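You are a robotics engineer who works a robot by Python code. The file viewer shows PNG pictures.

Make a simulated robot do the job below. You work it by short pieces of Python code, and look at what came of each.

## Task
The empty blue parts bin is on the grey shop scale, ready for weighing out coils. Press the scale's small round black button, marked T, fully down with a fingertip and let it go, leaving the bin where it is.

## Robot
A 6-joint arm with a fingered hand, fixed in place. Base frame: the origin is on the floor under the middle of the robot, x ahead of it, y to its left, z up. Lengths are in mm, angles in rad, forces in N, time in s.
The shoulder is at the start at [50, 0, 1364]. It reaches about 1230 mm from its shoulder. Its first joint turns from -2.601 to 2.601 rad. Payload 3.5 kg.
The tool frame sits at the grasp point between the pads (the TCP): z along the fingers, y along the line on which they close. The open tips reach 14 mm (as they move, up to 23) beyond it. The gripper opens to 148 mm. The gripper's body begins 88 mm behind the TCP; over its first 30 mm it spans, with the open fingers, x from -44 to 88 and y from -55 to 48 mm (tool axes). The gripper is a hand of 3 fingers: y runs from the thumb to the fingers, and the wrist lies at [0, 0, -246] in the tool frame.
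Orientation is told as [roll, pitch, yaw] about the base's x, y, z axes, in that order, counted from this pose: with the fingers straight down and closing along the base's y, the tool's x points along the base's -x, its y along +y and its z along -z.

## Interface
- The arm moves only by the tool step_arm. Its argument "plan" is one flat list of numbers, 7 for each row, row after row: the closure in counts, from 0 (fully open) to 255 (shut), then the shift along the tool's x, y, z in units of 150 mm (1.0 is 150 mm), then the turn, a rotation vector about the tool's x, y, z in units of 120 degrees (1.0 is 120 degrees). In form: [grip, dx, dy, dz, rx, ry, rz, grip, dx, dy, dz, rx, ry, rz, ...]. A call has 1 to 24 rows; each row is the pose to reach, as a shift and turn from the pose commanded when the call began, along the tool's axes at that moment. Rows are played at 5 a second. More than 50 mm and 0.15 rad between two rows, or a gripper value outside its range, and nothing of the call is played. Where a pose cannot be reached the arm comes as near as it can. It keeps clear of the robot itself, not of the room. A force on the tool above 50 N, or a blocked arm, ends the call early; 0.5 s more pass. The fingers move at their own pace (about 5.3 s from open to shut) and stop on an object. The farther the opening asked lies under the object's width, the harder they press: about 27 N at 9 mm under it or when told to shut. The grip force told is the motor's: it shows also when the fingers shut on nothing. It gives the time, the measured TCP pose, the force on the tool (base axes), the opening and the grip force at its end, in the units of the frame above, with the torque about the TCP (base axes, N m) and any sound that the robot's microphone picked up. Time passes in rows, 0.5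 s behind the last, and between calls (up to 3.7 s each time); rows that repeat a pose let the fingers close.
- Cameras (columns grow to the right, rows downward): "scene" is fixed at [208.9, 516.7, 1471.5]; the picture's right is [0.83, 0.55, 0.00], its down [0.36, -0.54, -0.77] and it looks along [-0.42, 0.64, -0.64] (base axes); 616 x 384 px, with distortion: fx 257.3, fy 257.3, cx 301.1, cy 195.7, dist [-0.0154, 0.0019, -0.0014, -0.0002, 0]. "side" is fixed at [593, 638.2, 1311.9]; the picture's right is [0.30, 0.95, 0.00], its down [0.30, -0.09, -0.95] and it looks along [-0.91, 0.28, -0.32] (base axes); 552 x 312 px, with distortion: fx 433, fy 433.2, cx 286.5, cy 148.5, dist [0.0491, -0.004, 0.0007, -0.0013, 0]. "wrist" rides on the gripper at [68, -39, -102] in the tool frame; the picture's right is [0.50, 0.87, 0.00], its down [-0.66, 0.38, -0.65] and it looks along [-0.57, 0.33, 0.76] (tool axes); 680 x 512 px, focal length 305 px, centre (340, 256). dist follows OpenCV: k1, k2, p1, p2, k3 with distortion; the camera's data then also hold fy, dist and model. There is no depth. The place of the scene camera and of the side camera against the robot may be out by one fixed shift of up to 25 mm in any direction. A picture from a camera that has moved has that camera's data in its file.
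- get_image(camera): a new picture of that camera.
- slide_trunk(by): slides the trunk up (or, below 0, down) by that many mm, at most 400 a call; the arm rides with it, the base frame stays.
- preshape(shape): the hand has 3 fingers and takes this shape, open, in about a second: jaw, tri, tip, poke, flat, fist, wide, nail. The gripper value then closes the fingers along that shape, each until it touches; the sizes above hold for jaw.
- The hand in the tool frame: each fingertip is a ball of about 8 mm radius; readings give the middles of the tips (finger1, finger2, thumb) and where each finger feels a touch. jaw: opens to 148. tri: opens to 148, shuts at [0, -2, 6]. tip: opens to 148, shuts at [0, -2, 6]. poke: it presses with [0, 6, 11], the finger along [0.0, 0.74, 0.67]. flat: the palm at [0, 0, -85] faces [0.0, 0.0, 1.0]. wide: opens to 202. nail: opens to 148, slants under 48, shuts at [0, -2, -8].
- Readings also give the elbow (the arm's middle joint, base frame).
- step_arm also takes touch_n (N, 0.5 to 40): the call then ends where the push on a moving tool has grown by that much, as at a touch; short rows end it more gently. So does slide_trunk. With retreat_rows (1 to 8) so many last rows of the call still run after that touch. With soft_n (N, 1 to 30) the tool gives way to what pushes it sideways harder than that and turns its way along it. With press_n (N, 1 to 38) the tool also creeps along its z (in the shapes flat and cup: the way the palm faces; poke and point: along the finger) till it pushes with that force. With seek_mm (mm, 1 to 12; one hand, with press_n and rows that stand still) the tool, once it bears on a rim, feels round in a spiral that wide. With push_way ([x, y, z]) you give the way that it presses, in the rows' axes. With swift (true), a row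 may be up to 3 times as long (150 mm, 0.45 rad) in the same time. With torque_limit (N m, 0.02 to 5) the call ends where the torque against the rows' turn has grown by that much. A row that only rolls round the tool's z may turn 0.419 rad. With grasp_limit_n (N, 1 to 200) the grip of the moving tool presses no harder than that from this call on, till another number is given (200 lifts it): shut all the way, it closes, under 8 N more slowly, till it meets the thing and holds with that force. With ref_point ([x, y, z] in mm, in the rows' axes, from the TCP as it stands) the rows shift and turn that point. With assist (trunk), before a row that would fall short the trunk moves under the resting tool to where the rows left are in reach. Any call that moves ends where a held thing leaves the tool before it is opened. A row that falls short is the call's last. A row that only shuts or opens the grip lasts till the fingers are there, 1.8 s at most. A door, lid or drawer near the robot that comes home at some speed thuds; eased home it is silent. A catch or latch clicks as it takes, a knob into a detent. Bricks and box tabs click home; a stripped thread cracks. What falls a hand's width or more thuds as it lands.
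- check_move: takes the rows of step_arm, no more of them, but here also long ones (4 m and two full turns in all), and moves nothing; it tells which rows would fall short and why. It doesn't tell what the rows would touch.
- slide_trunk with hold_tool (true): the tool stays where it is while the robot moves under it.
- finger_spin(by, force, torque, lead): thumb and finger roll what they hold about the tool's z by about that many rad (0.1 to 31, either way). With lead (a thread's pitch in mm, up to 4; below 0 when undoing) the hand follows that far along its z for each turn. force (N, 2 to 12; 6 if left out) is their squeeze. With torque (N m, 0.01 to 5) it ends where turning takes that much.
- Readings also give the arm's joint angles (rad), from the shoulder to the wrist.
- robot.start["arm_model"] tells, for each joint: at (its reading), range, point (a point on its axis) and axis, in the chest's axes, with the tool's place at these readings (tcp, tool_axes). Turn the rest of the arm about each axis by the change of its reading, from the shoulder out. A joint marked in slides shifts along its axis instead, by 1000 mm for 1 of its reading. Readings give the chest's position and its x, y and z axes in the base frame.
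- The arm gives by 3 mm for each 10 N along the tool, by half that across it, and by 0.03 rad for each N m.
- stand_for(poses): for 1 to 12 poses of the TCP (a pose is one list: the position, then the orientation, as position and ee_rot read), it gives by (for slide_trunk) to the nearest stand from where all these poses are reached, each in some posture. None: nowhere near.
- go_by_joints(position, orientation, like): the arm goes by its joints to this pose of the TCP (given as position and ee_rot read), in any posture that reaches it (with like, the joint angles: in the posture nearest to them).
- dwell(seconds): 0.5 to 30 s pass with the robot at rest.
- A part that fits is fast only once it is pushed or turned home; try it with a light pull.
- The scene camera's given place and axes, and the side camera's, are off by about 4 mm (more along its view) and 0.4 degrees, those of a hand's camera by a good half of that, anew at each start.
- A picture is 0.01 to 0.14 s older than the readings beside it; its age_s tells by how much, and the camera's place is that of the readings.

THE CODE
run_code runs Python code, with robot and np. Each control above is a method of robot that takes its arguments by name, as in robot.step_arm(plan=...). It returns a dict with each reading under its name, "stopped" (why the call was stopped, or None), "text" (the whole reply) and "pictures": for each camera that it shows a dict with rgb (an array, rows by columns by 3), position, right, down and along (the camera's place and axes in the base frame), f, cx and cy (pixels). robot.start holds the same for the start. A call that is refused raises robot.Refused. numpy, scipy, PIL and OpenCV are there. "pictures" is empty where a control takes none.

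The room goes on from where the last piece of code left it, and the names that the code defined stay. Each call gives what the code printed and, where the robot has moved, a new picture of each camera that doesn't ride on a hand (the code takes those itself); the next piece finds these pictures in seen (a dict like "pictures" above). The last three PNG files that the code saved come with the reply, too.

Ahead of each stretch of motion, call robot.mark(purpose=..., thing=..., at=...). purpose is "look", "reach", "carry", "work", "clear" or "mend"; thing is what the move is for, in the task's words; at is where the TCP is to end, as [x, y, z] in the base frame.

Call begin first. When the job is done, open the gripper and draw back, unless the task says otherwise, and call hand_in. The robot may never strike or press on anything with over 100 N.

Request:
begin()

```text
The code runs in /workdir/runs/start0.
t: 0.0
position: [-175.5, 611.5, 1117.6]
ee_rot: [0.001, 0.002, -0.001]
wrist_force: [0.1, -0.3, -0.3]
torque: [0.0, -0.03, 0.01]
opening: 147.9
gripper_force: 0.0
shape: jaw
fingertips: [[70.4, 40.6, 5.6], [-70.8, 41.1, 6.4], [0.2, -81.5, 6.3]]
joint angles: [-1.925, 0.0, 0.106, 0.106, 0.0, -1.571, 0.354]
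elbow: [-141.9, 516.1, 1368.0]
trunk travel left (down, up): [-879.0, 91.0]
chest position: [-0.9, 0.3, 1364.8]
chest axes: [[1.0, -0.0002, 0.0001], [0.0002, 1.0, -0.0001], [-0.0001, 0.0001, 1.0]]
at 0 s; pictures: scene, side
```

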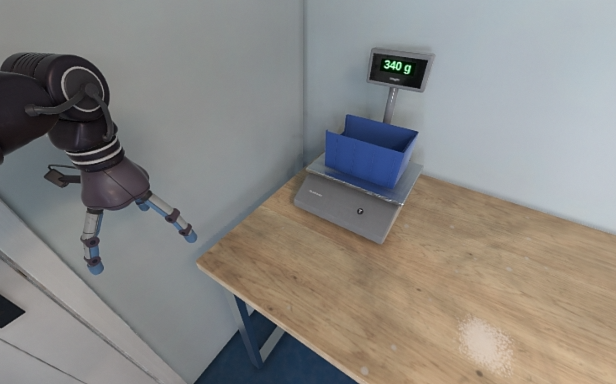

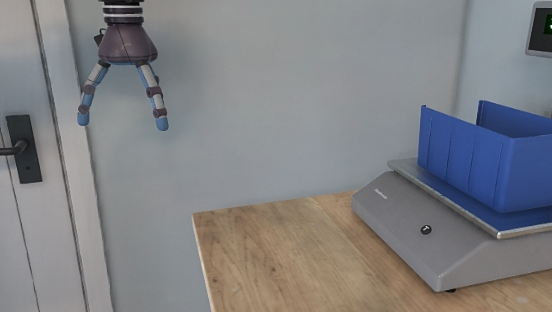

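```python
from PIL import Image
import cv2
S=robot.start
print(S.keys())
for k,v in S['pictures'].items():
    print(k,{a:b for a,b in v.items() if a!='rgb'})
print(S['arm_model'])
def crop(p,box,s,name):
    im=Image.fromarray(np.asarray(p['rgb']).astype(np.uint8)).crop(box)
    im=im.resize((im.width*s,im.height*s),Image.BICUBIC); im.save(name)
crop(S['pictures']['scene'],(280,130,440,260),6,'a.png')
crop(S['pictures']['side'],(340,140,552,312),5,'b.png')
w=robot.get_image(camera='wrist')
print(w['text'])
W0=w['pictures']['wrist']
print({a:b for a,b in W0.items() if a!='rgb'})
Image.fromarray(W0['rgb']).save('w.png')
```

```text
dict_keys(['stopped', 'text', 't', 'position', 'ee_rot', 'wrist_force', 'torque', 'opening', 'gripper_force', 'shape', 'fingertips', 'joint angles', 'elbow', 'trunk travel left (down, up)', 'chest position', 'chest axes', 'pictures', 'arm_model'])
scene {'position': array([ 208.9,  516.7, 1471.5]), 'right': array([0.8336, 0.5524, 0.    ]), 'down': array([ 0.3555, -0.5365, -0.7654]), 'along': array([-0.4228,  0.638 , -0.6436]), 'f': 257.3, 'cx': 301.1, 'cy': 195.7, 'fy': 257.3, 'dist': array([-0.0154,  0.0019, -0.0014, -0.0002,  0.    ]), 'model': 'radial', 'age_s': 0.117}
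wrist {'position': array([-245.8,  572.3, 1219.8]), 'right': array([-4.986e-01,  8.668e-01, -2.000e-04]), 'down': array([0.655 , 0.3769, 0.6548]), 'along': array([ 0.5677,  0.3264, -0.7558]), 'f': 305.4, 'cx': 340.0, 'cy': 256.0, 'age_s': 0.055}
side {'position': array([ 593. ,  638.2, 1311.9]), 'right': array([0.2976, 0.9547, 0.    ]), 'down': array([ 0.3031, -0.0945, -0.9483]), 'along': array([-0.9053,  0.2822, -0.3175]), 'f': 433.0, 'cx': 286.5, 'cy': 148.5, 'fy': 433.2, 'dist': array([ 0.0491, -0.004 ,  0.0007, -0.0013,  0.    ]), 'model': 'radial', 'age_s': 0.128}
{'at': [-1.92562, 0.0, 0.10577, 0.10577, 0.0, -1.5708, 0.355], 'range': [[-2.56563, 2.56563], [0.0, 0.0], [0.0, 0.27925], [0.0, 0.27925], [-2.86234, 2.86234], [-2.00713, 2.00713], [-3.00197, 3.00197]], 'point': [[50.1, -0.2, -109.9], [50.1, -0.2, 0.1], [-97.8, 399.0, 0.1], [-141.4, 516.9, 0.2], [-141.4, 516.9, 0.2], [-176.2, 610.7, 0.2], [-176.2, 610.7, -64.8]], 'axis': [[-0.0001, 0.0001, -1.0], [0.0, 0.0, 0.0], [-0.3474, 0.9377, 0.0002], [-0.3474, 0.9377, 0.0002], [-0.3474, 0.9377, 0.0002], [0.9377, 0.3474, 0.0], [0.0, 0.0002, -1.0]], 'slides': [False, False, True, True, False, False, False], 'tcp': [-176.2, 610.7, -245.5], 'tool_axes': [[-1.0, 0.0002, 0.0], [0.0002, 1.0, 0.0002], [0.0, 0.0002, -1.0]]}
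taken
{'position': array([-245.8,  572.3, 1219.8]), 'right': array([-4.986e-01,  8.668e-01, -2.000e-04]), 'down': array([0.655 , 0.3769, 0.6548]), 'along': array([ 0.5677,  0.3264, -0.7558]), 'f': 305.4, 'cx': 340.0, 'cy': 256.0, 'age_s': 0.055}
at 0 s; pictures: a.png, b.png, w.png
```

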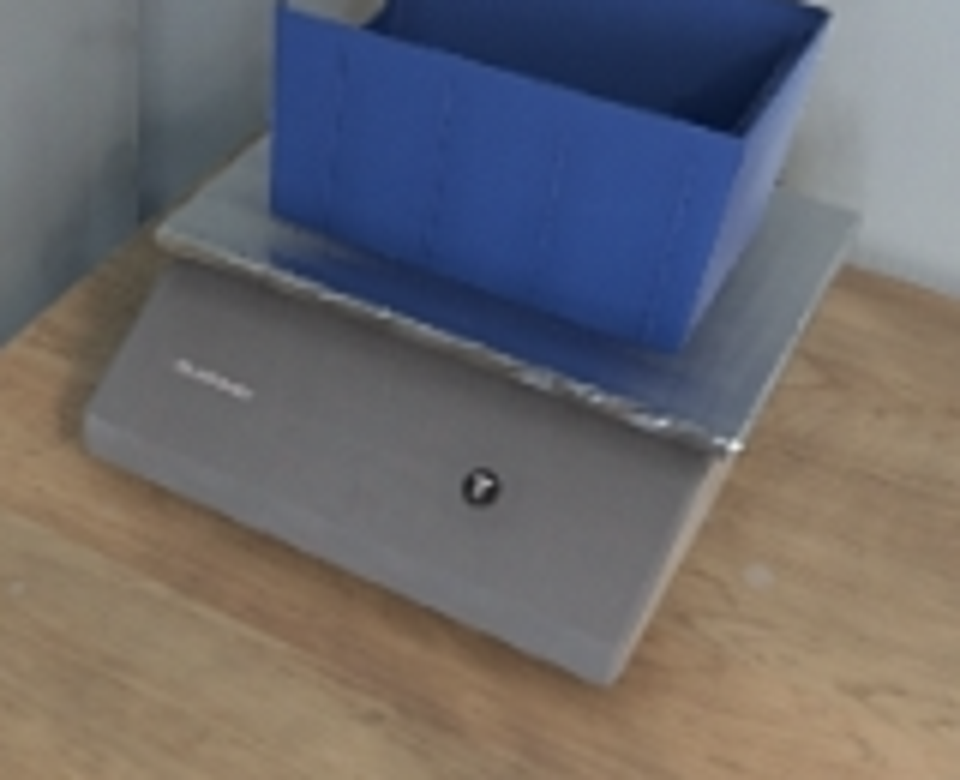

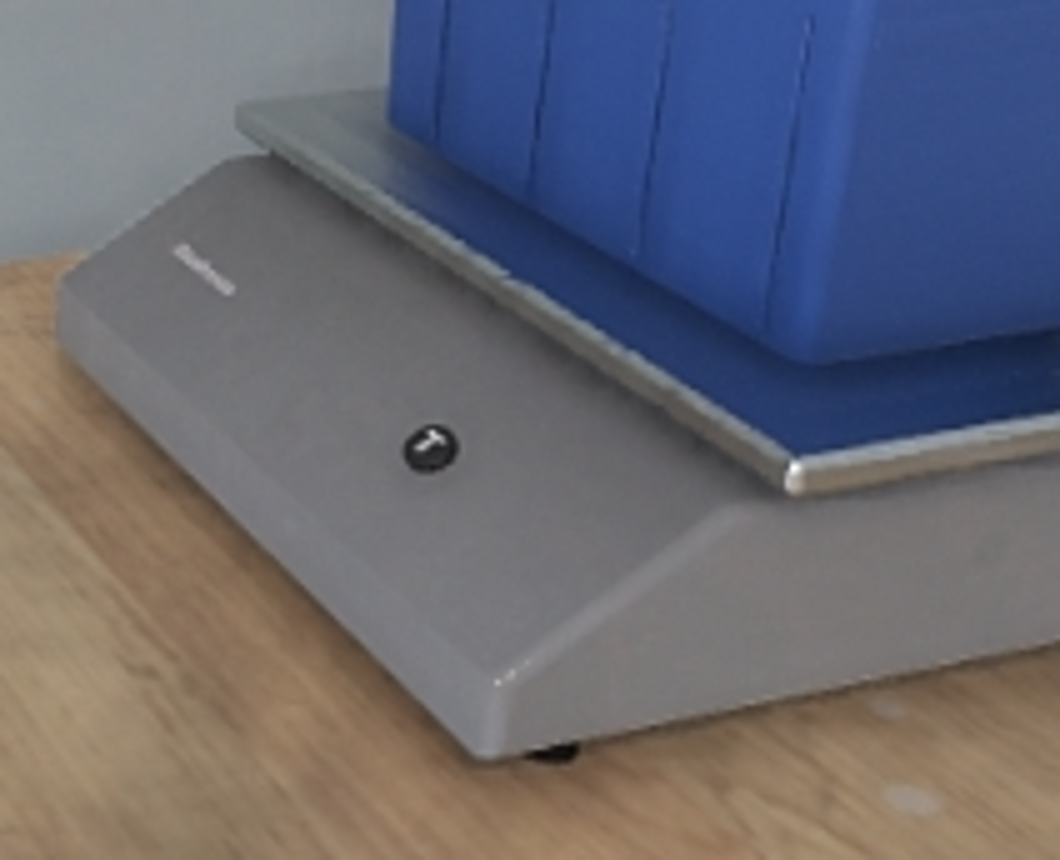

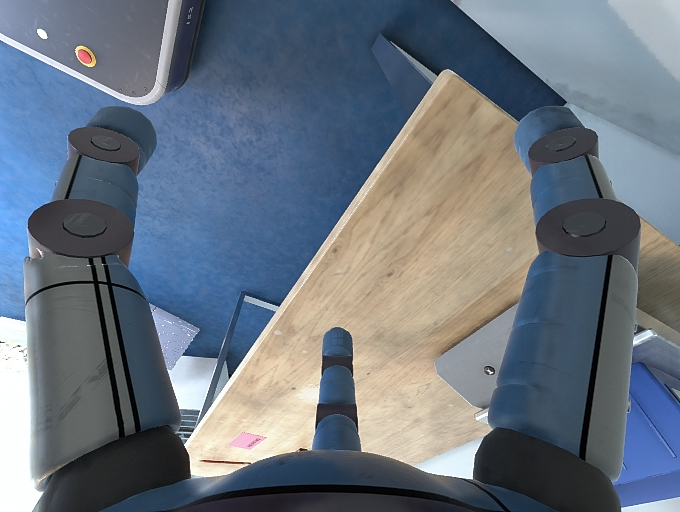

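```python
from scipy.spatial.transform import Rotation as Rot
def ray(p,u,v):
    K=np.array([[p['f'],0,p['cx']],[0,p.get('fy',p['f']),p['cy']],[0,0,1.]])
    d=np.array(p.get('dist',np.zeros(5)),float)
    x,y=cv2.undistortPoints(np.array([[[u,v]]],float),K,d)[0,0]
    r=x*np.array(p['right'])+y*np.array(p['down'])+np.array(p['along'])
    return np.array(p['position'],float),r/np.linalg.norm(r)
def proj(p,X):
    K=np.array([[p['f'],0,p['cx']],[0,p.get('fy',p['f']),p['cy']],[0,0,1.]])
    d=np.array(p.get('dist',np.zeros(5)),float)
    R=np.array([p['right'],p['down'],p['along']])
    c=R@(np.array(X,float)-p['position'])
    return cv2.projectPoints(c.reshape(1,1,3),np.zeros(3),np.zeros(3),K,d)[0][0,0]
def tri(rs):
    A=np.zeros((3,3));b=np.zeros(3)
    for o,r in rs:
        M=np.eye(3)-np.outer(r,r);A+=M;b+=M@o
    X=np.linalg.solve(A,b)
    return X,[np.linalg.norm(np.cross(X-o,r)) for o,r in rs]
R0=np.diag([-1.,1,-1])
def Rof(e): return Rot.from_euler('xyz',e).as_matrix()@R0
def eof(R): return Rot.from_matrix(R@R0.T).as_euler('xyz')
np.set_printoptions(precision=3,suppress=True)
sc=S['pictures']['scene'];sd=S['pictures']['side']
a=lambda x,y:(280+(x+.5)/6-.5,130+(y+.5)/6-.5)
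b=lambda x,y:(340+(x+.5)/5-.5,140+(y+.5)/5-.5)
pts={'button':((481,487),(431,447)),'plateFR':((733,447),(795,470)),'plateFL':((158,235),(238,112)),'logo':((214,380),(204,270)),'botFR':((607,685),(487,757)),'slopeFR':((618,645),(500,682)),'slopeFL':((88,412),(62,283)),'topR':((715,462),(733,508))}
for k,(p,q) in pts.items():
    print(k,*tri([ray(sc,*a(*p)),ray(sd,*b(*q))]))
print('3',tri([ray(sc,*a(481,487)),ray(sd,*b(431,447)),ray(W0,489.5,370)]))
print('table corner',tri([ray(sc,196.5,262),ray(sd,192,213.5)]),tri([ray(sc,196.5,262),ray(sd,192,213.5),ray(W0,447,70)]))
R=Rof(S['ee_rot'])
for t in S['fingertips']:
    X=np.array(S['position'])+R@np.array(t)
    print(X,proj(sc,X),proj(sd,X),proj(W0,X))
crop(sc,(60,170,220,290),6,'a.png')
crop(sd,(60,40,200,150),7,'b.png')
crop(W0,(420,300,540,440),7,'w.png')
```

```text
button [  53.439 1050.026  963.085] [np.float64(5.263154668905772), np.float64(5.263154668905753)]
plateFR [ 149.415 1100.482  998.745] [np.float64(4.961805493590138), np.float64(4.961805493589749)]
plateFL [-160.72  1098.525  999.426] [np.float64(5.291982063220838), np.float64(5.291982063220797)]
logo [ -94.031 1048.744  962.616] [np.float64(5.469330635441986), np.float64(5.469330635442278)]
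botFR [ 139.921 1014.798  911.938] [np.float64(4.391765554793396), np.float64(4.39176555479358)]
slopeFR [ 138.927 1017.137  936.579] [np.float64(4.606250855375812), np.float64(4.60625085537585)]
slopeFL [-151.649 1017.057  935.978] [np.float64(5.697804190530325), np.float64(5.697804190530002)]
topR [ 144.85  1088.624  990.007] [np.float64(9.99920678557013), np.float64(9.999206785570177)]
3 (array([  53.029, 1048.971,  957.505]), [np.float64(10.043814991523524), np.float64(2.146752249811879), np.float64(9.862638176881081)])
table corner (array([-245.931,  697.825,  897.776]), [np.float64(5.125122766735551), np.float64(5.125122766735751)]) (array([-247.72 ,  694.128,  894.873]), [np.float64(9.466743084380113), np.float64(0.8643514800052218), np.float64(8.613629345724174)])
[-245.87   652.176 1112.181] [148.386 215.979] [162.084 113.676] [537.096 141.06 ]
[-104.672  652.536 1111.1  ] [195.196 247.616] [165.85  134.587] [338.709 339.459]
[-175.794  530.007 1111.219] [103.142 278.737] [ 86.968 129.044] [137.698 139.54 ]
at 0 s; pictures: a.png, b.png, w.png
```

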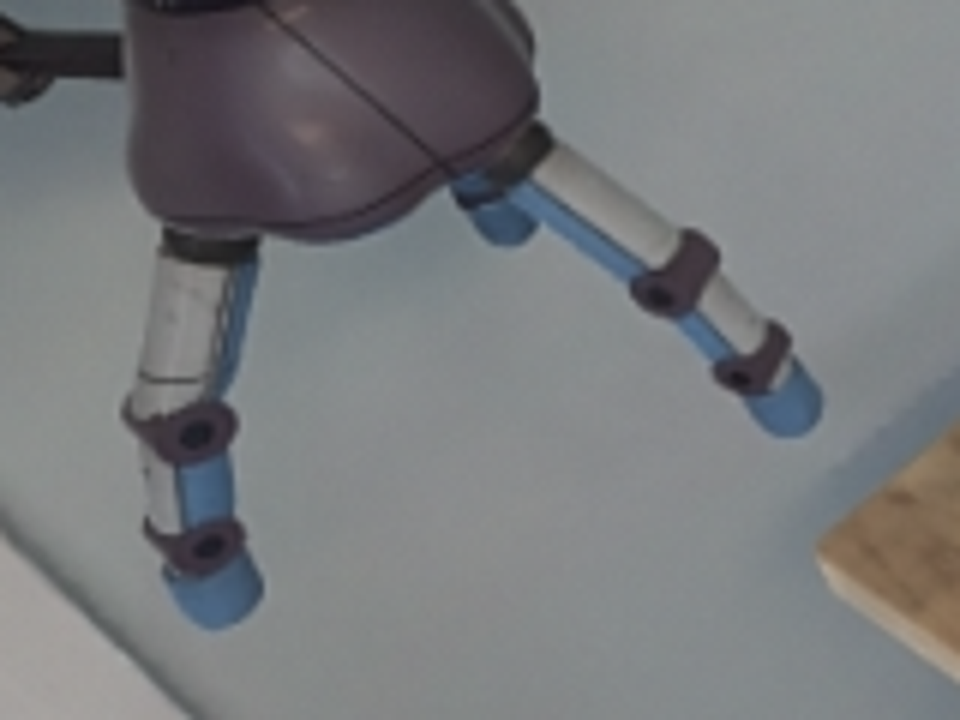

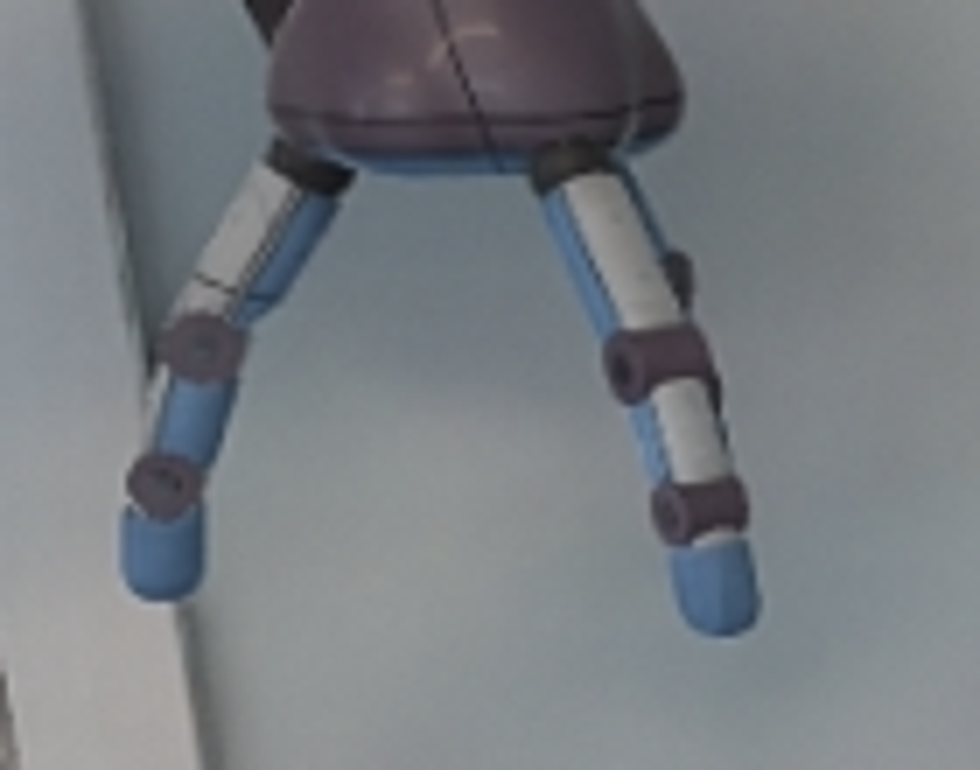

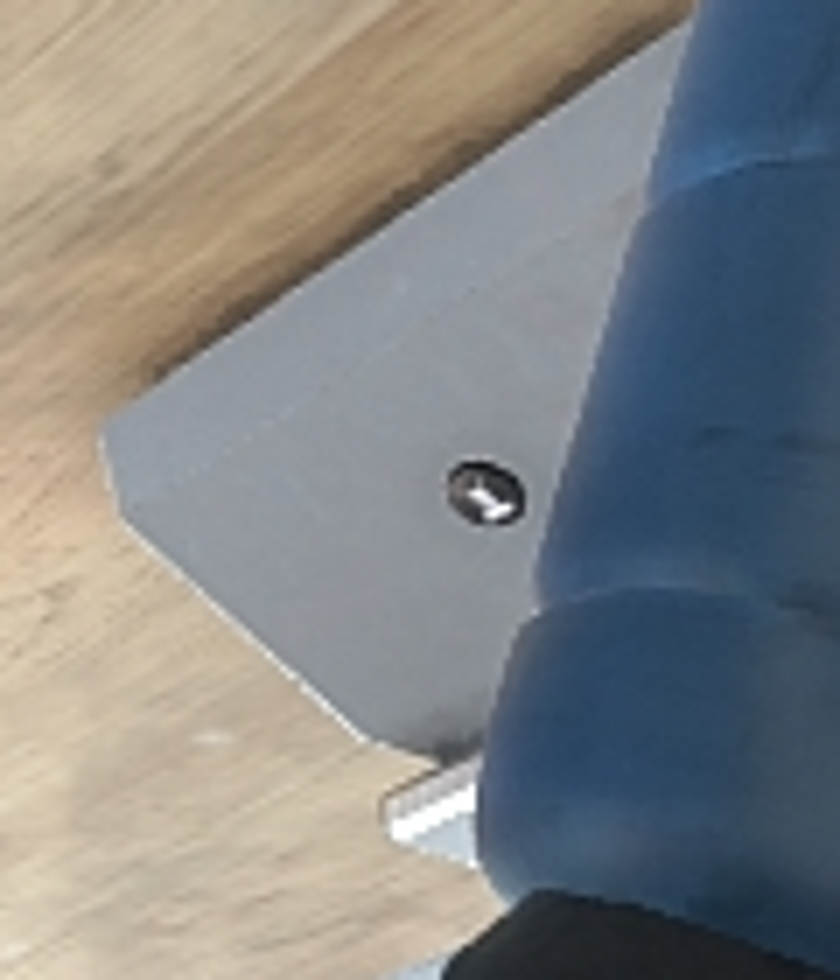

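```python
from scipy.optimize import least_squares
def cp(box,s): return lambda x,y:(box[0]+(x+.5)/s-.5,box[1]+(y+.5)/s-.5)
a2=cp((60,170),6);b2=cp((60,40),7);w2=cp((420,300),7)
tips=[np.array(S['position'])+R@np.array(t) for t in S['fingertips']]
known=[('scene',tips[0],a2(505,213)),('scene',tips[1],a2(788,403)),('scene',tips[2],a2(216,585)),('side',tips[1],b2(719,594)),('side',tips[2],b2(162,561))]
obs={k:[('scene',sc,a(*p)),('side',sd,b(*q))] for k,(p,q) in pts.items() if k!='topR'}
obs['button'].append(('wrist',W0,w2(486,493)))
obs['botFR'].append(('wrist',W0,w2(102,435)))
obs['slopeFR'].append(('wrist',W0,w2(118,513)))
obs['plateFR'].append(('wrist',W0,w2(388,830)))
obs['corner']=[('scene',sc,a2(818,552)),('side',sd,(192,213.5)),('wrist',W0,(447,69))]
def adj(p,t,r,local=False):
    q=dict(p);A=np.array([p['right'],p['down'],p['along']]).T
    if local: t=A@t; r=A@r
    M=Rot.from_rotvec(r).as_matrix()
    q['position']=np.array(p['position'])+t
    for k in('right','down','along'):q[k]=M@np.array(p[k])
    return q
def cam(n,p,x):
    if n=='scene':return adj(p,x[0:3]+x[3:6],x[6:9])
    if n=='side':return adj(p,x[0:3]+x[9:12],x[12:15])
    return adj(p,x[15:18],x[18:21],True)
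def solve(sg=3):
    names=list(obs)
    def res(x):
        r=[x[0:3]/15,x[3:6]/sg,x[6:9]/.005,x[9:12]/sg,x[12:15]/.005,x[15:18]/1.7,x[18:21]/.003]
        for n,X,uv in known: r.append((proj(cam(n,{'scene':sc,'side':sd}[n],x),X)-uv)/.7)
        for i,k in enumerate(names):
            for n,p,uv in obs[k]: r.append((proj(cam(n,p,x),x[21+3*i:24+3*i])-uv)/(.4 if k in('button','logo') else 1.))
        return np.concatenate(r)
    x0=np.concatenate([np.zeros(21)]+[tri([ray(p,*uv) for n,p,uv in obs[k]])[0] for k in names])
    s=least_squares(res,x0,x_scale='jac')
    C=np.sqrt(np.diag(np.linalg.inv(s.jac.T@s.jac)))
    print('cost',s.cost,s.x[:21].reshape(-1,3))
    P={k:s.x[21+3*i:24+3*i] for i,k in enumerate(names)}
    for i,k in enumerate(names):print(k,P[k],C[21+3*i:24+3*i])
    return s.x,P
x,P=solve(12)
x,P=solve(3)
# slope from right edge in side camera
sdc=cam('side',sd,x)
for uv in [(500,682),(620,594),(733,508)]:
    o,r=ray(sdc,*b(*uv));print(o+r*(P['slopeFR'][0]-o[0])/r[0])
for uv in [(62,280),(140,220),(222,160)]:
    o,r=ray(sdc,*b(*uv));print(o+r*(P['slopeFL'][0]-o[0])/r[0])
```

```text
cost 8.622499365953809 [[  2.695   1.358 -13.73 ]
 [  2.562  -2.581  -8.595]
 [ -0.001  -0.002   0.004]
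 [ -0.838   3.449  -0.193]
 [  0.001  -0.003   0.001]
 [  1.942   0.87    1.665]
 [  0.001  -0.      0.002]]
button [  58.379 1048.789  946.135] [2.3   3.856 2.623]
plateFR [ 155.044 1097.73   983.301] [3.002 4.66  2.87 ]
plateFL [-155.257 1096.945  981.194] [6.476 6.585 4.558]
logo [ -88.348 1047.111  944.99 ] [2.998 4.312 3.088]
botFR [ 144.754 1014.176  896.29 ] [2.93  3.923 3.351]
slopeFR [ 144.878 1014.73   921.006] [2.91  3.906 3.154]
slopeFL [-145.634 1015.391  918.277] [6.22  5.482 5.036]
corner [-247.983  695.552  873.882] [2.064 1.699 3.112]
cost 10.610291985953262 [[  4.9     1.308 -17.627]
 [  0.892  -1.872  -2.815]
 [ -0.003  -0.003   0.004]
 [ -0.696   1.924   2.11 ]
 [  0.002  -0.     -0.001]
 [  1.948   0.861   1.77 ]
 [  0.001  -0.      0.002]]
button [  59.092 1049.697  945.404] [2.148 3.172 2.31 ]
plateFR [ 156.018 1098.793  982.481] [2.732 3.904 2.623]
plateFL [-154.881 1098.104  980.983] [6.435 6.142 4.426]
logo [ -87.842 1048.045  944.624] [2.943 3.725 2.834]
botFR [ 145.656 1014.872  895.384] [2.684 3.335 2.977]
slopeFR [ 145.785 1015.453  920.132] [2.663 3.308 2.816]
slopeFL [-145.086 1016.162  918.076] [6.178 5.141 4.865]
corner [-247.952  695.658  873.603] [2.023 1.629 2.908]
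[ 145.785 1015.945  920.435]
[ 145.785 1053.717  942.815]
[ 145.785 1089.308  965.248]
[-145.086 1016.08   919.41 ]
[-145.086 1050.329  942.041]
[-145.086 1086.595  964.593]
at 0 s; pictures: none, as the robot has not moved
```

```python
B=P['button'].copy()
sl=np.radians(32);d=np.array([0,np.sin(sl),-np.cos(sl)])
ball=np.array([0,6,11.])-8*np.array([0,.74,.67])
def rows(p0,Ra,poses,g=0):
    out=[]
    for p,Rb in poses:
        out+= [g]+list(Ra.T@(np.array(p)-p0)/150)+list(Rot.from_matrix(Ra.T@Rb).as_rotvec()/np.radians(120))
    return [float(v) for v in out]
p0=np.array(S['position']);Ra=Rof(S['ee_rot'])
for tilt in (12,16,20,25):
    e=[np.radians(tilt),0,0];Rb=Rof(e)
    ps=[B-d*(8+s)-Rb@ball for s in (60,20,0,-8)]
    print(tilt,Rb[:,2],ps[0],ps[-1])
    print(robot.check_move(plan=rows(p0,Ra,[(p,Rb) for p in ps]))['text'])
    print(robot.stand_for(poses=[[float(v) for v in list(p)+e] for p in ps])['text'])
# bin
scc=cam('scene',sc,x)
for k,p,q in [('bin top FL',(326,130),(421,105)),('bin top FR',a(738,138),(513,139)),('bin bot FR',a(680,350),b(810,365))]:
    print(k,tri([ray(scc,*p),ray(sdc,*q)]))
```

```text
12 [ 0.     0.208 -0.978] [  59.092 1012.411 1008.572] [  59.092 1048.446  950.904]
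would fall short: row 1, 2, 3, 4 (row 1: the arm can't take that pose from this posture; short by 471.0 mm and 0.209 rad; no clear posture reaches the last pose from here; with assist the robot looks for a place from which the rows are in reach)
fingertips at the last pose, as now bent (base frame): [[-13.0, 1089.0, 954.0], [129.0, 1089.0, 955.0], [58.0, 969.0, 929.0]]
by: None
16 [ 0.     0.276 -0.961] [  59.092 1012.031 1008.471] [  59.092 1048.065  950.804]
would fall short: row 1, 2, 3, 4 (row 1: the arm can't take that pose from this posture; short by 471.0 mm and 0.262 rad; no clear posture reaches the last pose from here; with assist the robot looks for a place from which the rows are in reach)
fingertips at the last pose, as now bent (base frame): [[-13.0, 1088.0, 957.0], [129.0, 1089.0, 957.0], [58.0, 970.0, 923.0]]
by: None
20 [ 0.     0.342 -0.94 ] [  59.092 1011.658 1008.344] [  59.092 1047.693  950.677]
would fall short: row 1, 2, 3, 4 (row 1: the arm can't take that pose from this posture; short by 471.0 mm and 0.349 rad; no clear posture reaches the last pose from here; with assist the robot looks for a place from which the rows are in reach)
fingertips at the last pose, as now bent (base frame): [[-13.0, 1088.0, 960.0], [129.0, 1088.0, 960.0], [58.0, 972.0, 918.0]]
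by: None
25 [ 0.     0.423 -0.906] [  59.092 1011.206 1008.149] [  59.092 1047.241  950.482]
would fall short: row 1, 2, 3, 4 (row 1: the arm can't take that pose from this posture; short by 470.0 mm and 0.419 rad; no clear posture reaches the last pose from here; with assist the robot looks for a place from which the rows are in reach)
fingertips at the last pose, as now bent (base frame): [[-13.0, 1086.0, 963.0], [129.0, 1086.0, 963.0], [58.0, 975.0, 911.0]]
by: None
bin top FL (array([-112.773, 1137.003, 1110.109]), [np.float64(0.7095614102340356), np.float64(0.7095614102333243)])
bin top FR (array([ 111.937, 1141.039, 1107.318]), [np.float64(0.45964719478840876), np.float64(0.4596471947881585)])
bin bot FR (array([ 113.33 , 1142.97 ,  989.106]), [np.float64(1.370242891584344), np.float64(1.370242891584449)])
at 0 s; pictures: scene, side
```

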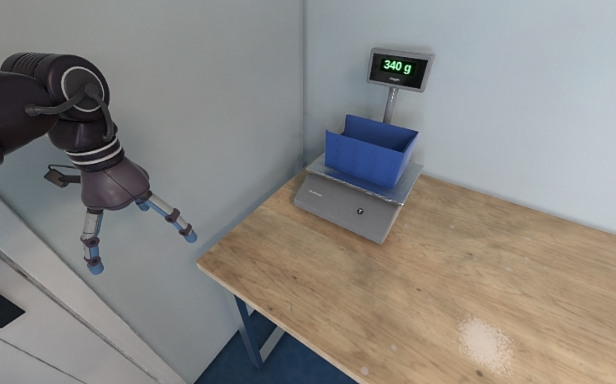

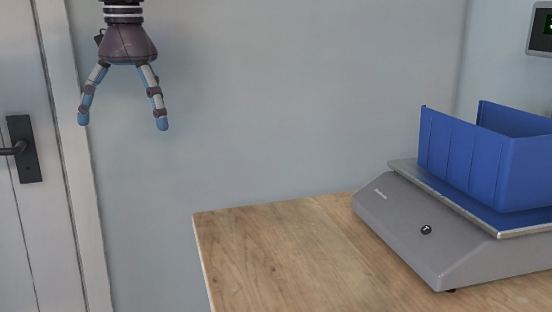

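```python
def sf(ps,e): return robot.stand_for(poses=[[float(v) for v in list(p)+list(e)] for p in ps])['text']
print(sf([p0],[0,0,0]),sf([p0-[0,0,100]],[0,0,0]))
for y in (800,900,950,980): print(y,sf([[59,y,1000]],[0,0,0]),sf([[59,y,1000]],[0.35,0,0]))
for tilt in (16,20,25,30,45,60,80):
    e=[np.radians(tilt),0,0];Rb=Rof(e)
    ps=[B-d*(8+s)-Rb@ball for s in (60,20,0,-8)]
    print(tilt,[sf([p],e) for p in ps],sf(ps[1:],e))
for dz in (-10,-30,-50,-80,30):
    print(dz,robot.check_move(plan=rows(p0,Ra,[(p0+[0,0,dz],Ra)]))['text'])
```

```text
by: 0.0 by: -100.0
800 by: None by: None
900 by: None by: None
950 by: None by: None
980 by: None by: None
16 ['by: None', 'by: None', 'by: None', 'by: None'] by: None
20 ['by: None', 'by: None', 'by: None', 'by: None'] by: None
25 ['by: None', 'by: None', 'by: None', 'by: None'] by: None
30 ['by: None', 'by: None', 'by: None', 'by: None'] by: None
45 ['by: None', 'by: None', 'by: None', 'by: None'] by: None
60 ['by: None', 'by: None', 'by: None', 'by: None'] by: None
80 ['by: None', 'by: None', 'by: None', 'by: None'] by: None
-10 would fall short: row 1 (row 1: the arm can't take that pose from this posture; short by 10.0 mm and 0.0 rad; no clear posture reaches the last pose from here; with assist the robot looks for a place from which the rows are in reach)
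fingertips at the last pose, as now bent (base frame): [[-247.0, 652.0, 1103.0], [-105.0, 652.0, 1103.0], [-176.0, 529.0, 1103.0]]
-30 would fall short: row 1 (row 1: the arm can't take that pose from this posture; short by 29.0 mm and 0.0 rad; no clear posture reaches the last pose from here; with assist the robot looks for a place from which the rows are in reach)
fingertips at the last pose, as now bent (base frame): [[-247.0, 652.0, 1083.0], [-105.0, 652.0, 1083.0], [-176.0, 529.0, 1083.0]]
-50 would fall short: row 1 (row 1: the arm can't take that pose from this posture; short by 49.0 mm and 0.0 rad; the last pose is in reach with the trunk moved by -50.0 mm; with assist the robot looks for a place from which the rows are in reach)
fingertips at the last pose, as now bent (base frame): [[-247.0, 652.0, 1063.0], [-105.0, 652.0, 1063.0], [-176.0, 529.0, 1063.0]]
-80 would fall short: row 1 (row 1: the arm can't take that pose from this posture; short by 79.0 mm and 0.0 rad; no clear posture reaches the last pose from here; with assist the robot looks for a place from which the rows are in reach)
fingertips at the last pose, as now bent (base frame): [[-247.0, 652.0, 1033.0], [-105.0, 652.0, 1033.0], [-176.0, 529.0, 1033.0]]
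30 would fall short: row 1 (row 1: the arm can't take that pose from this posture; short by 31.0 mm and 0.0 rad; no clear posture reaches the last pose from here; with assist the robot looks for a place from which the rows are in reach)
fingertips at the last pose, as now bent (base frame): [[-247.0, 652.0, 1143.0], [-105.0, 652.0, 1143.0], [-176.0, 529.0, 1143.0]]
at 0 s; pictures: scene, side
```

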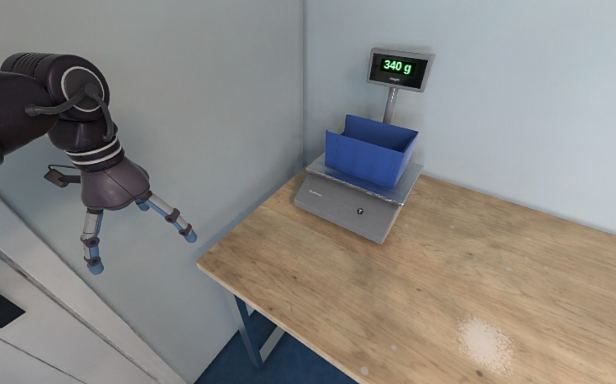

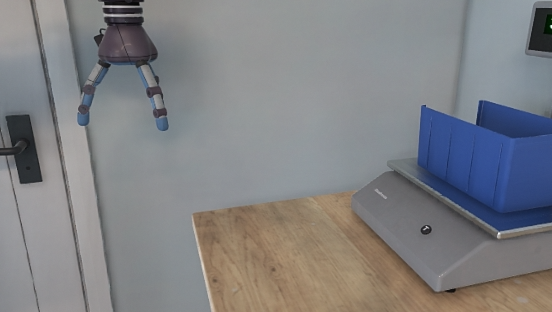

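```python
robot.mark(purpose='reach',thing="the scale's black T button",at=[59,1015,1000])
r=robot.preshape(shape='poke');print(r['text'])
W1=robot.get_image(camera='wrist')['pictures']['wrist']
Image.fromarray(W1['rgb']).save('w.png')
crop(robot.get_image(camera='scene')['pictures']['scene'],(40,140,220,290),5,'a.png')
crop(robot.get_image(camera='side')['pictures']['side'],(60,20,200,150),7,'b.png')
```

```text
t: 1.6
position: [-175.6, 611.5, 1117.6]
ee_rot: [0.001, 0.002, -0.001]
wrist_force: [0.3, 0.1, -1.0]
torque: [-0.03, -0.01, -0.02]
opening: 0.4
gripper_force: 0.1
shape: poke
fingertips: [[14.8, 8.7, -29.2], [-14.7, 8.9, -31.2], [0.5, 5.2, 4.0]]
joint angles: [-1.925, 0.0, 0.106, 0.106, 0.0, -1.571, 0.354]
elbow: [-142.9, 517.4, 1365.3]
trunk travel left (down, up): [-879.0, 91.0]
chest position: [-0.9, 0.3, 1364.8]
chest axes: [[1.0, 0.0, 0.0001], [0.0, 1.0, -0.0002], [-0.0001, 0.0002, 1.0]]
at 2 s; pictures: scene, side, w.png, a.png, b.png
```

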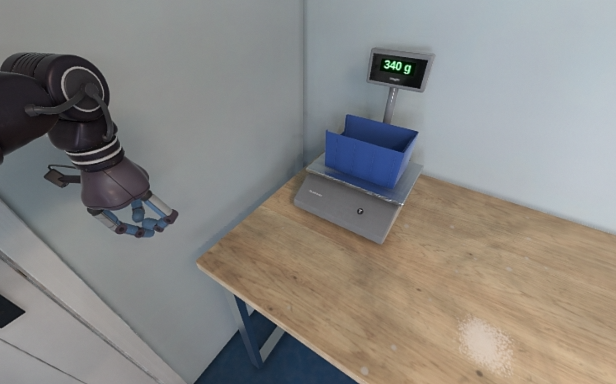

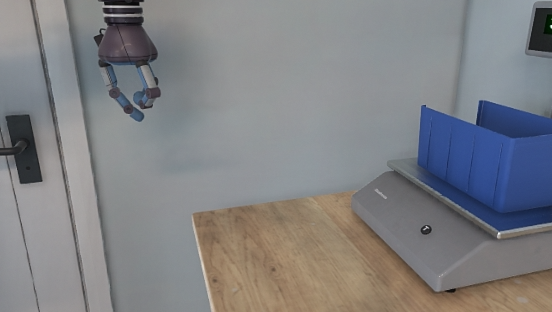

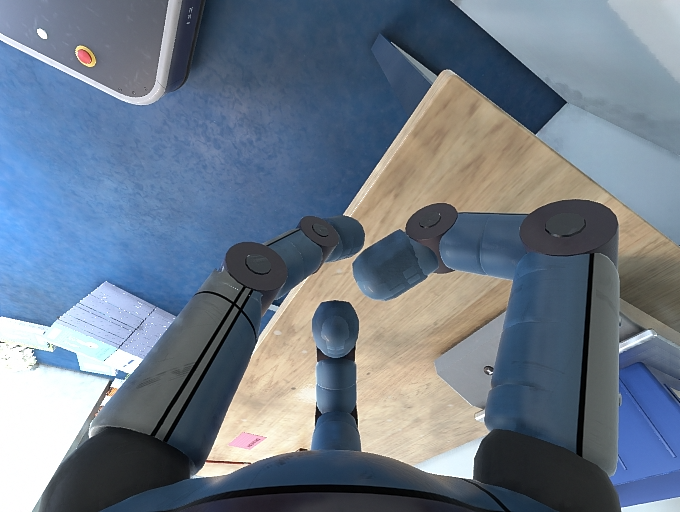

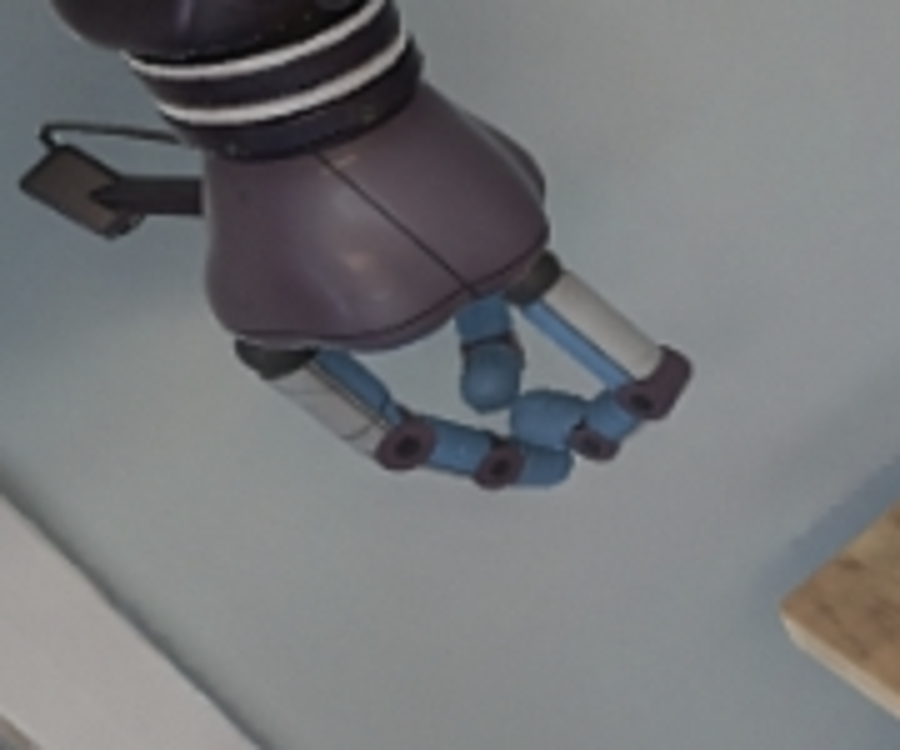

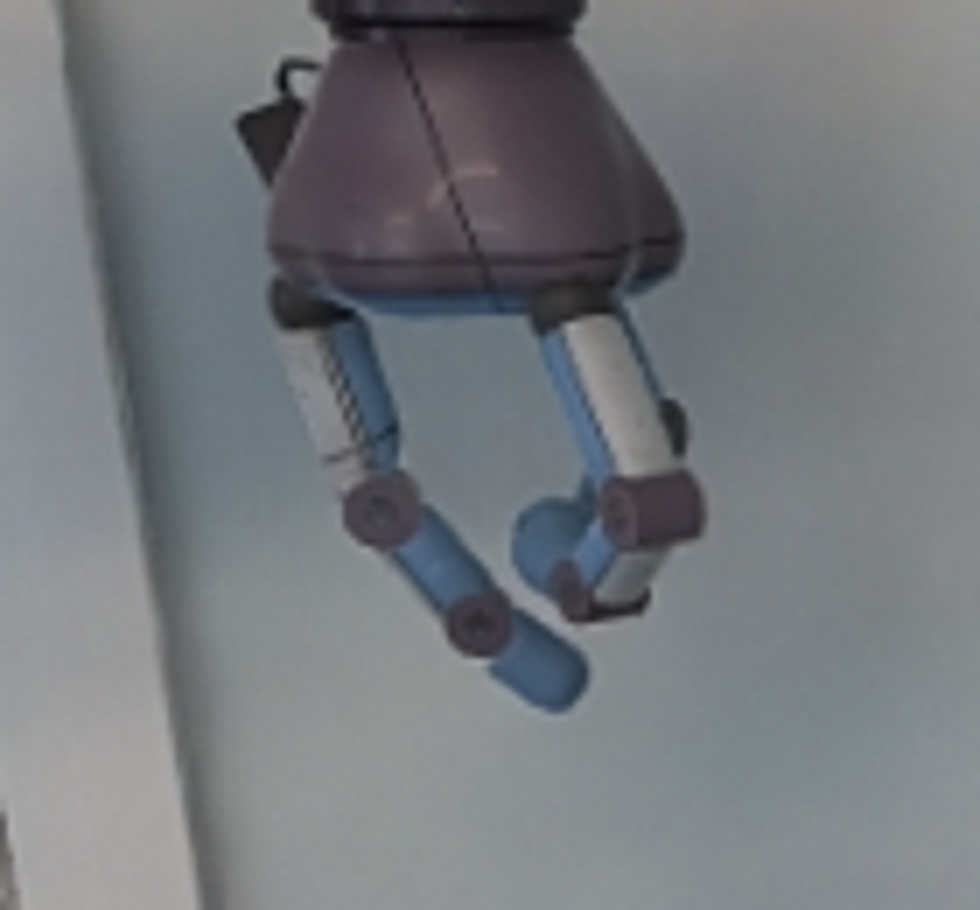

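```python
ball=np.array([0,5.,5.])
wr=np.array([0,0,-246.])
p0=np.array(r['position']);Ra=Rof(r['ee_rot'])
w0=p0+Ra@wr
Rc=Rof([np.radians(25),0,0])
zw=(B-8*d-Rc@ball+Rc@wr)[2]
from scipy.optimize import brentq
def pose_for(c,zw):
    f=lambda t:(c+Rof([t,0,0])@(wr-ball))[2]-zw
    t=brentq(f,0.05,1.4);Rb=Rof([t,0,0])
    return c-Rb@ball,Rb,t
pp,Rp,tp=pose_for(B-(8+45)*d,zw)
w1=pp+Rp@wr;w1[2]=w0[2]
print(zw,w0,pp,np.degrees(tp),w1)
N=16;poses=[]
rv=Rot.from_matrix(Rp@Ra.T).as_rotvec()
for i in range(1,N+1):
    u=i/N;s=u*u*(3-2*u)
    Rb=Rot.from_rotvec(rv*s).as_matrix()@Ra
    poses.append((w0+(w1-w0)*s-Rb@wr,Rb))
print(np.linalg.norm(np.diff([p0]+[p for p,_ in poses],axis=0),axis=1))
plan=rows(p0,Ra,poses)
c=robot.check_move(plan=plan);print(c['text'])
if 'would fall short: row' not in c['text']:
    robot.mark(purpose='reach',thing="the scale's black T button",at=[float(v) for v in pp])
    r=robot.step_arm(plan=plan);print(r['text'])
    cmd=poses[-1]
    W2=robot.get_image(camera='wrist')['pictures']['wrist'];r2=r
    Image.fromarray(W2['rgb']).save('w.png')
```

```text
1177.5588628625885 [-175.108  611.254 1363.599] [  59.092 1014.561  990.888] 40.639484930113994 [  59.092  854.341 1363.599]
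[ 5.377 15.196 23.608 30.605 36.173 40.303 42.986 44.225 44.033 42.433
 39.46  35.152 29.546 22.671 14.538  5.134]
every row is in reach
fingertips at the last pose, as now bent (base frame): [[43.0, 1001.0, 1206.0], [73.0, 1001.0, 1207.0], [58.0, 1021.0, 1178.0]]
t: 4.2
position: [-25.9, 875.5, 1143.0]
ee_rot: [0.447, 0.001, 0.001]
wrist_force: [-0.7, 1.0, 0.1]
torque: [0.02, -0.02, 0.02]
opening: 0.4
gripper_force: 0.1
shape: poke
fingertips: [[15.7, 8.3, -32.2], [-16.9, 10.2, -31.8], [-0.3, 0.7, 5.9]]
joint angles: [-1.667, 0.0, 0.166, 0.166, -0.045, -1.124, 0.105]
elbow: [-16.4, 667.5, 1362.5]
out of reach, approached as far as the arm can: row 10 (row 10: the arm can't take that pose from this posture; short by 20.0 mm and 0.035 rad)
joints allow a turn about the tool's z of: [2.793, -2.967]
trunk travel left (down, up): [-879.0, 91.0]
chest position: [-0.9, 0.3, 1364.8]
chest axes: [[1.0, 0.0, 0.0001], [0.0, 1.0, -0.0001], [-0.0001, 0.0001, 1.0]]
at 4 s; pictures: scene, side, w.png
```

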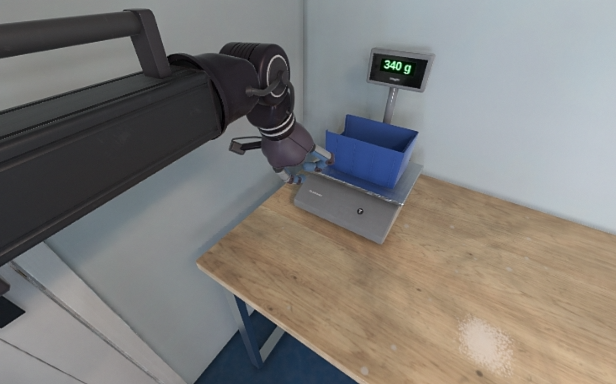

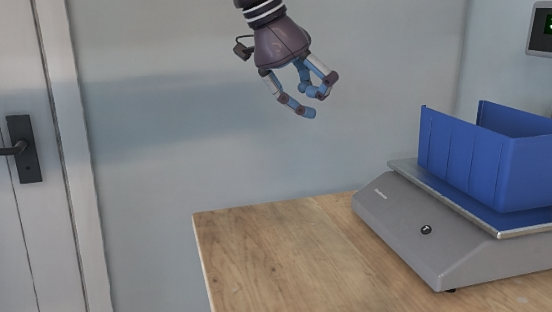

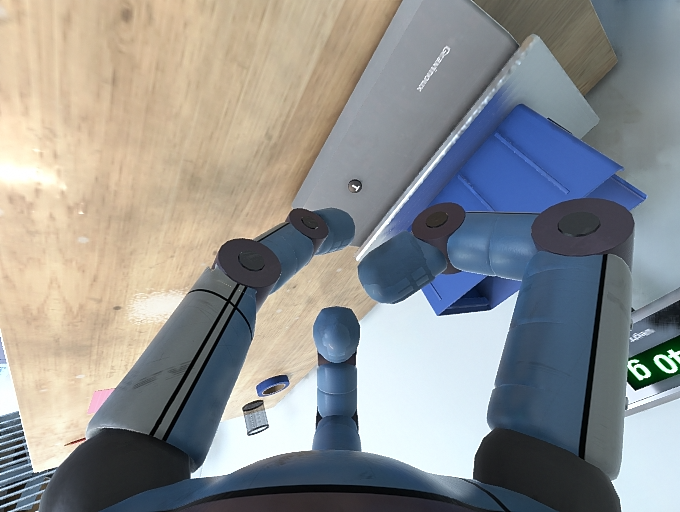

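```python
print(poses[8][0],poses[9][0],eof(poses[8][1]),eof(poses[9][1]))
def blob(p,uv,rad,show=None):
    g=cv2.cvtColor(np.asarray(p['rgb']),cv2.COLOR_RGB2GRAY)
    u,v=int(round(uv[0])),int(round(uv[1]));s=8
    c=cv2.resize(g[v-rad:v+rad+1,u-rad:u+rad+1],None,fx=s,fy=s,interpolation=cv2.INTER_CUBIC)
    th=(np.median(c)+np.percentile(c,4))/2
    m=(c<th).astype(np.uint8)
    cs,_=cv2.findContours(m,cv2.RETR_EXTERNAL,cv2.CHAIN_APPROX_NONE)
    h=cv2.convexHull(max(cs,key=cv2.contourArea));M=cv2.moments(h)
    if show:
        o=cv2.cvtColor(c,cv2.COLOR_GRAY2RGB);cv2.polylines(o,[h],True,(255,0,0));Image.fromarray(o).resize((600,600)).save(show)
    el=cv2.fitEllipse(h)
    return (u-rad+(M['m10']/M['m00']+.5)/s-.5,v-rad+(M['m01']/M['m00']+.5)/s-.5),np.array(el[1])/s
uv,sz=blob(W2,(355,186),14,'a.png');print(uv,sz,proj(cam('wrist',W2,x),B))
obs['button'].append(('wrist',W2,uv))
x,P=solve(4)
ball=np.array([0,0,6.])
print(proj(cam('wrist',W2,x),np.array(r['position'])+Rof(r['ee_rot'])@ball),proj(W2,np.array(r['position'])+Rof(r['ee_rot'])@ball))
crop(W2,(280,160,400,280),8,'w.png')
```

```text
[ -36.344  856.048 1139.1  ] [ -15.145  892.154 1145.991] [ 0.421  0.001 -0.   ] [ 0.485  0.001 -0.   ]
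(355.25119506480746, 185.35481852019802) [13.84  14.549] [354.239 184.265]
cost 10.699514992466943 [[  6.852   1.012 -15.774]
 [  0.4    -2.423  -3.579]
 [ -0.002  -0.003   0.004]
 [  0.087   2.495   2.457]
 [  0.002  -0.002  -0.001]
 [  1.546   0.681   0.728]
 [  0.001   0.      0.002]]
button [  60.129 1051.866  945.167] [1.698 2.669 2.38 ]
plateFR [ 157.422 1101.018  982.503] [2.295 3.528 2.7  ]
plateFL [-154.97  1100.512  980.496] [6.434 5.884 4.476]
logo [ -87.585 1050.224  944.047] [2.859 3.344 2.876]
botFR [ 147.064 1016.809  894.915] [2.291 3.014 3.04 ]
slopeFR [ 147.181 1017.363  919.794] [2.266 2.994 2.885]
slopeFL [-145.147 1018.276  917.23 ] [6.185 4.904 4.897]
corner [-248.398  696.011  872.196] [2.006 1.622 2.717]
[338.805 227.122] [342.556 228.69 ]
at 4 s; pictures: a.png, w.png
```

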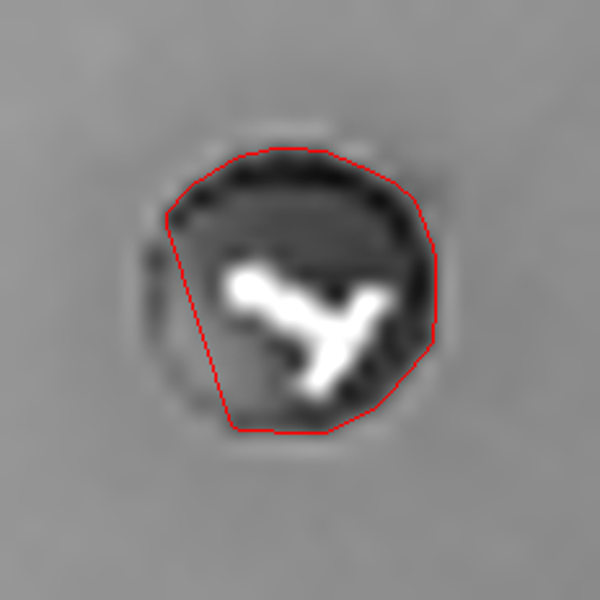

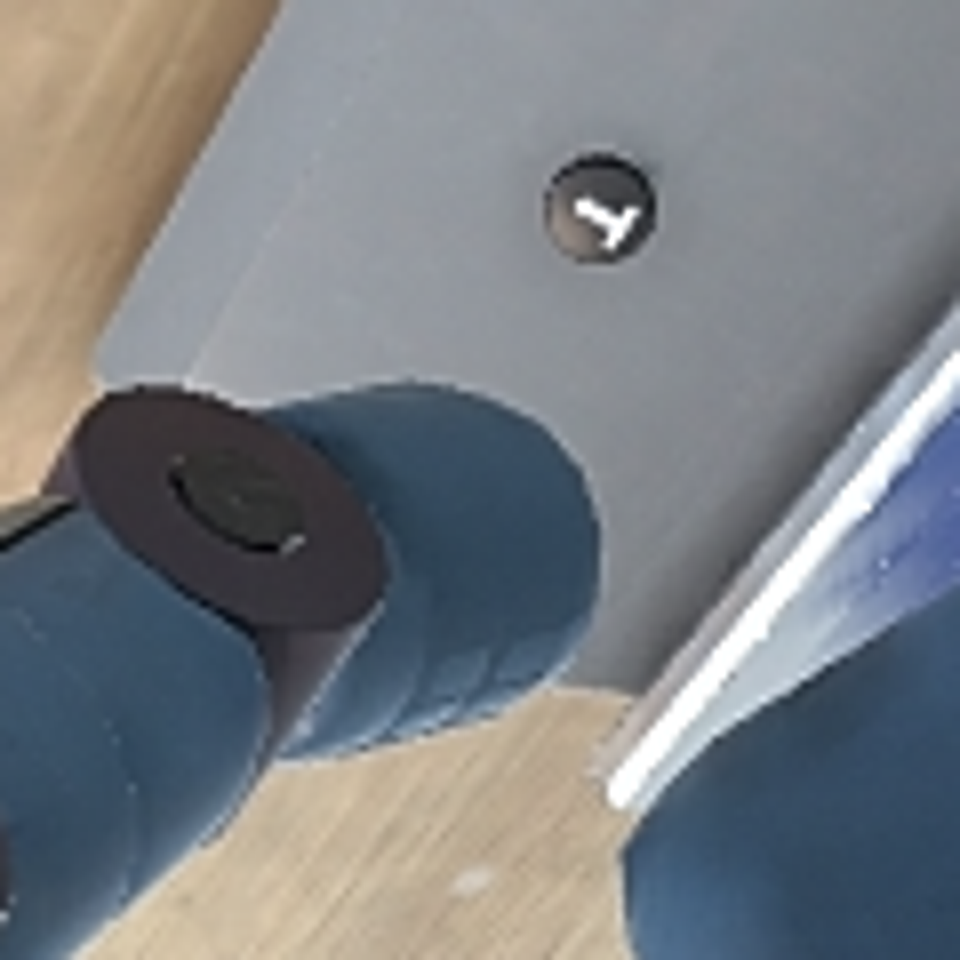

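```python
obs['button'][-1]=('wrist',W2,(354.7,185.7))
x,P=solve(4);B=P['button'].copy()
p0=np.array(r['position']);Ra=Rof(r['ee_rot']);w0=p0+Ra@wr;print(w0)
for dz in (-8,-6,-5,-4,-3,-2,-1,-.5,0,.5,1,2,3,4,5,6,8):
    print(dz,robot.check_move(plan=rows(p0,Ra,[(p0+[0,0,dz],Ra)]))['text'][:130].replace('\n',' '))
```

```text
cost 10.696043357869883 [[  6.697   0.924 -15.922]
 [  0.52   -2.398  -3.485]
 [ -0.002  -0.003   0.003]
 [ -0.043   2.463   2.353]
 [  0.002  -0.002  -0.001]
 [  1.613   0.548   0.789]
 [  0.001  -0.      0.003]]
button [  60.512 1051.229  945.299] [1.697 2.664 2.378]
plateFR [ 157.689 1100.351  982.553] [2.294 3.523 2.698]
plateFL [-154.499 1100.018  980.552] [6.424 5.877 4.471]
logo [ -87.201 1049.751  944.132] [2.855 3.34  2.873]
botFR [ 147.237 1016.265  895.003] [2.291 3.01  3.038]
slopeFR [ 147.365 1016.821  919.863] [2.265 2.99  2.883]
slopeFL [-144.748 1017.85   917.347] [6.177 4.897 4.891]
corner [-248.424  696.04   872.259] [2.005 1.622 2.715]
[ -25.572  769.164 1364.83 ]
-8 would fall short: row 1 (row 1: the arm can't take that pose from this posture; short by 6.0 mm and 0.0 rad; no clear posture reac
-6 would fall short: row 1 (row 1: the arm can't take that pose from this posture; short by 4.0 mm and 0.0 rad; no clear posture reac
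-5 would fall short: row 1 (row 1: the arm can't take that pose from this posture; short by 3.0 mm and 0.0 rad; another posture of th
-4 every row is in reach fingertips at the last pose, as now bent (base frame): [[-42.0, 868.0, 1176.0], [-9.0, 869.0, 1176.0], [-26.
-3 every row is in reach fingertips at the last pose, as now bent (base frame): [[-42.0, 868.0, 1177.0], [-9.0, 869.0, 1177.0], [-26.
-2 every row is in reach fingertips at the last pose, as now bent (base frame): [[-42.0, 868.0, 1178.0], [-9.0, 869.0, 1178.0], [-26.
-1 every row is in reach fingertips at the last pose, as now bent (base frame): [[-42.0, 868.0, 1179.0], [-9.0, 869.0, 1179.0], [-26.
-0.5 every row is in reach fingertips at the last pose, as now bent (base frame): [[-42.0, 868.0, 1179.0], [-9.0, 869.0, 1179.0], [-26.
0 every row is in reach fingertips at the last pose, as now bent (base frame): [[-42.0, 868.0, 1180.0], [-9.0, 869.0, 1180.0], [-26.
0.5 every row is in reach fingertips at the last pose, as now bent (base frame): [[-42.0, 868.0, 1180.0], [-9.0, 869.0, 1181.0], [-26.
1 every row is in reach fingertips at the last pose, as now bent (base frame): [[-42.0, 868.0, 1181.0], [-9.0, 869.0, 1181.0], [-26.
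2 would fall short: row 1 (row 1: the arm can't take that pose from this posture; short by 3.0 mm and 0.0 rad; no clear posture reac
3 would fall short: row 1 (row 1: the arm can't take that pose from this posture; short by 4.0 mm and 0.0 rad; no clear posture reac
4 would fall short: row 1 (row 1: the arm can't take that pose from this posture; short by 5.0 mm and 0.0 rad; no clear posture reac
5 would fall short: row 1 (row 1: the arm can't take that pose from this posture; short by 6.0 mm and 0.0 rad; no clear posture reac
6 would fall short: row 1 (row 1: the arm can't take that pose from this posture; short by 7.0 mm and 0.0 rad; no clear posture reac
8 would fall short: row 1 (row 1: the arm can't take that pose from this posture; short by 9.0 mm and 0.0 rad; no clear posture reac
at 4 s; pictures: scene, side
```

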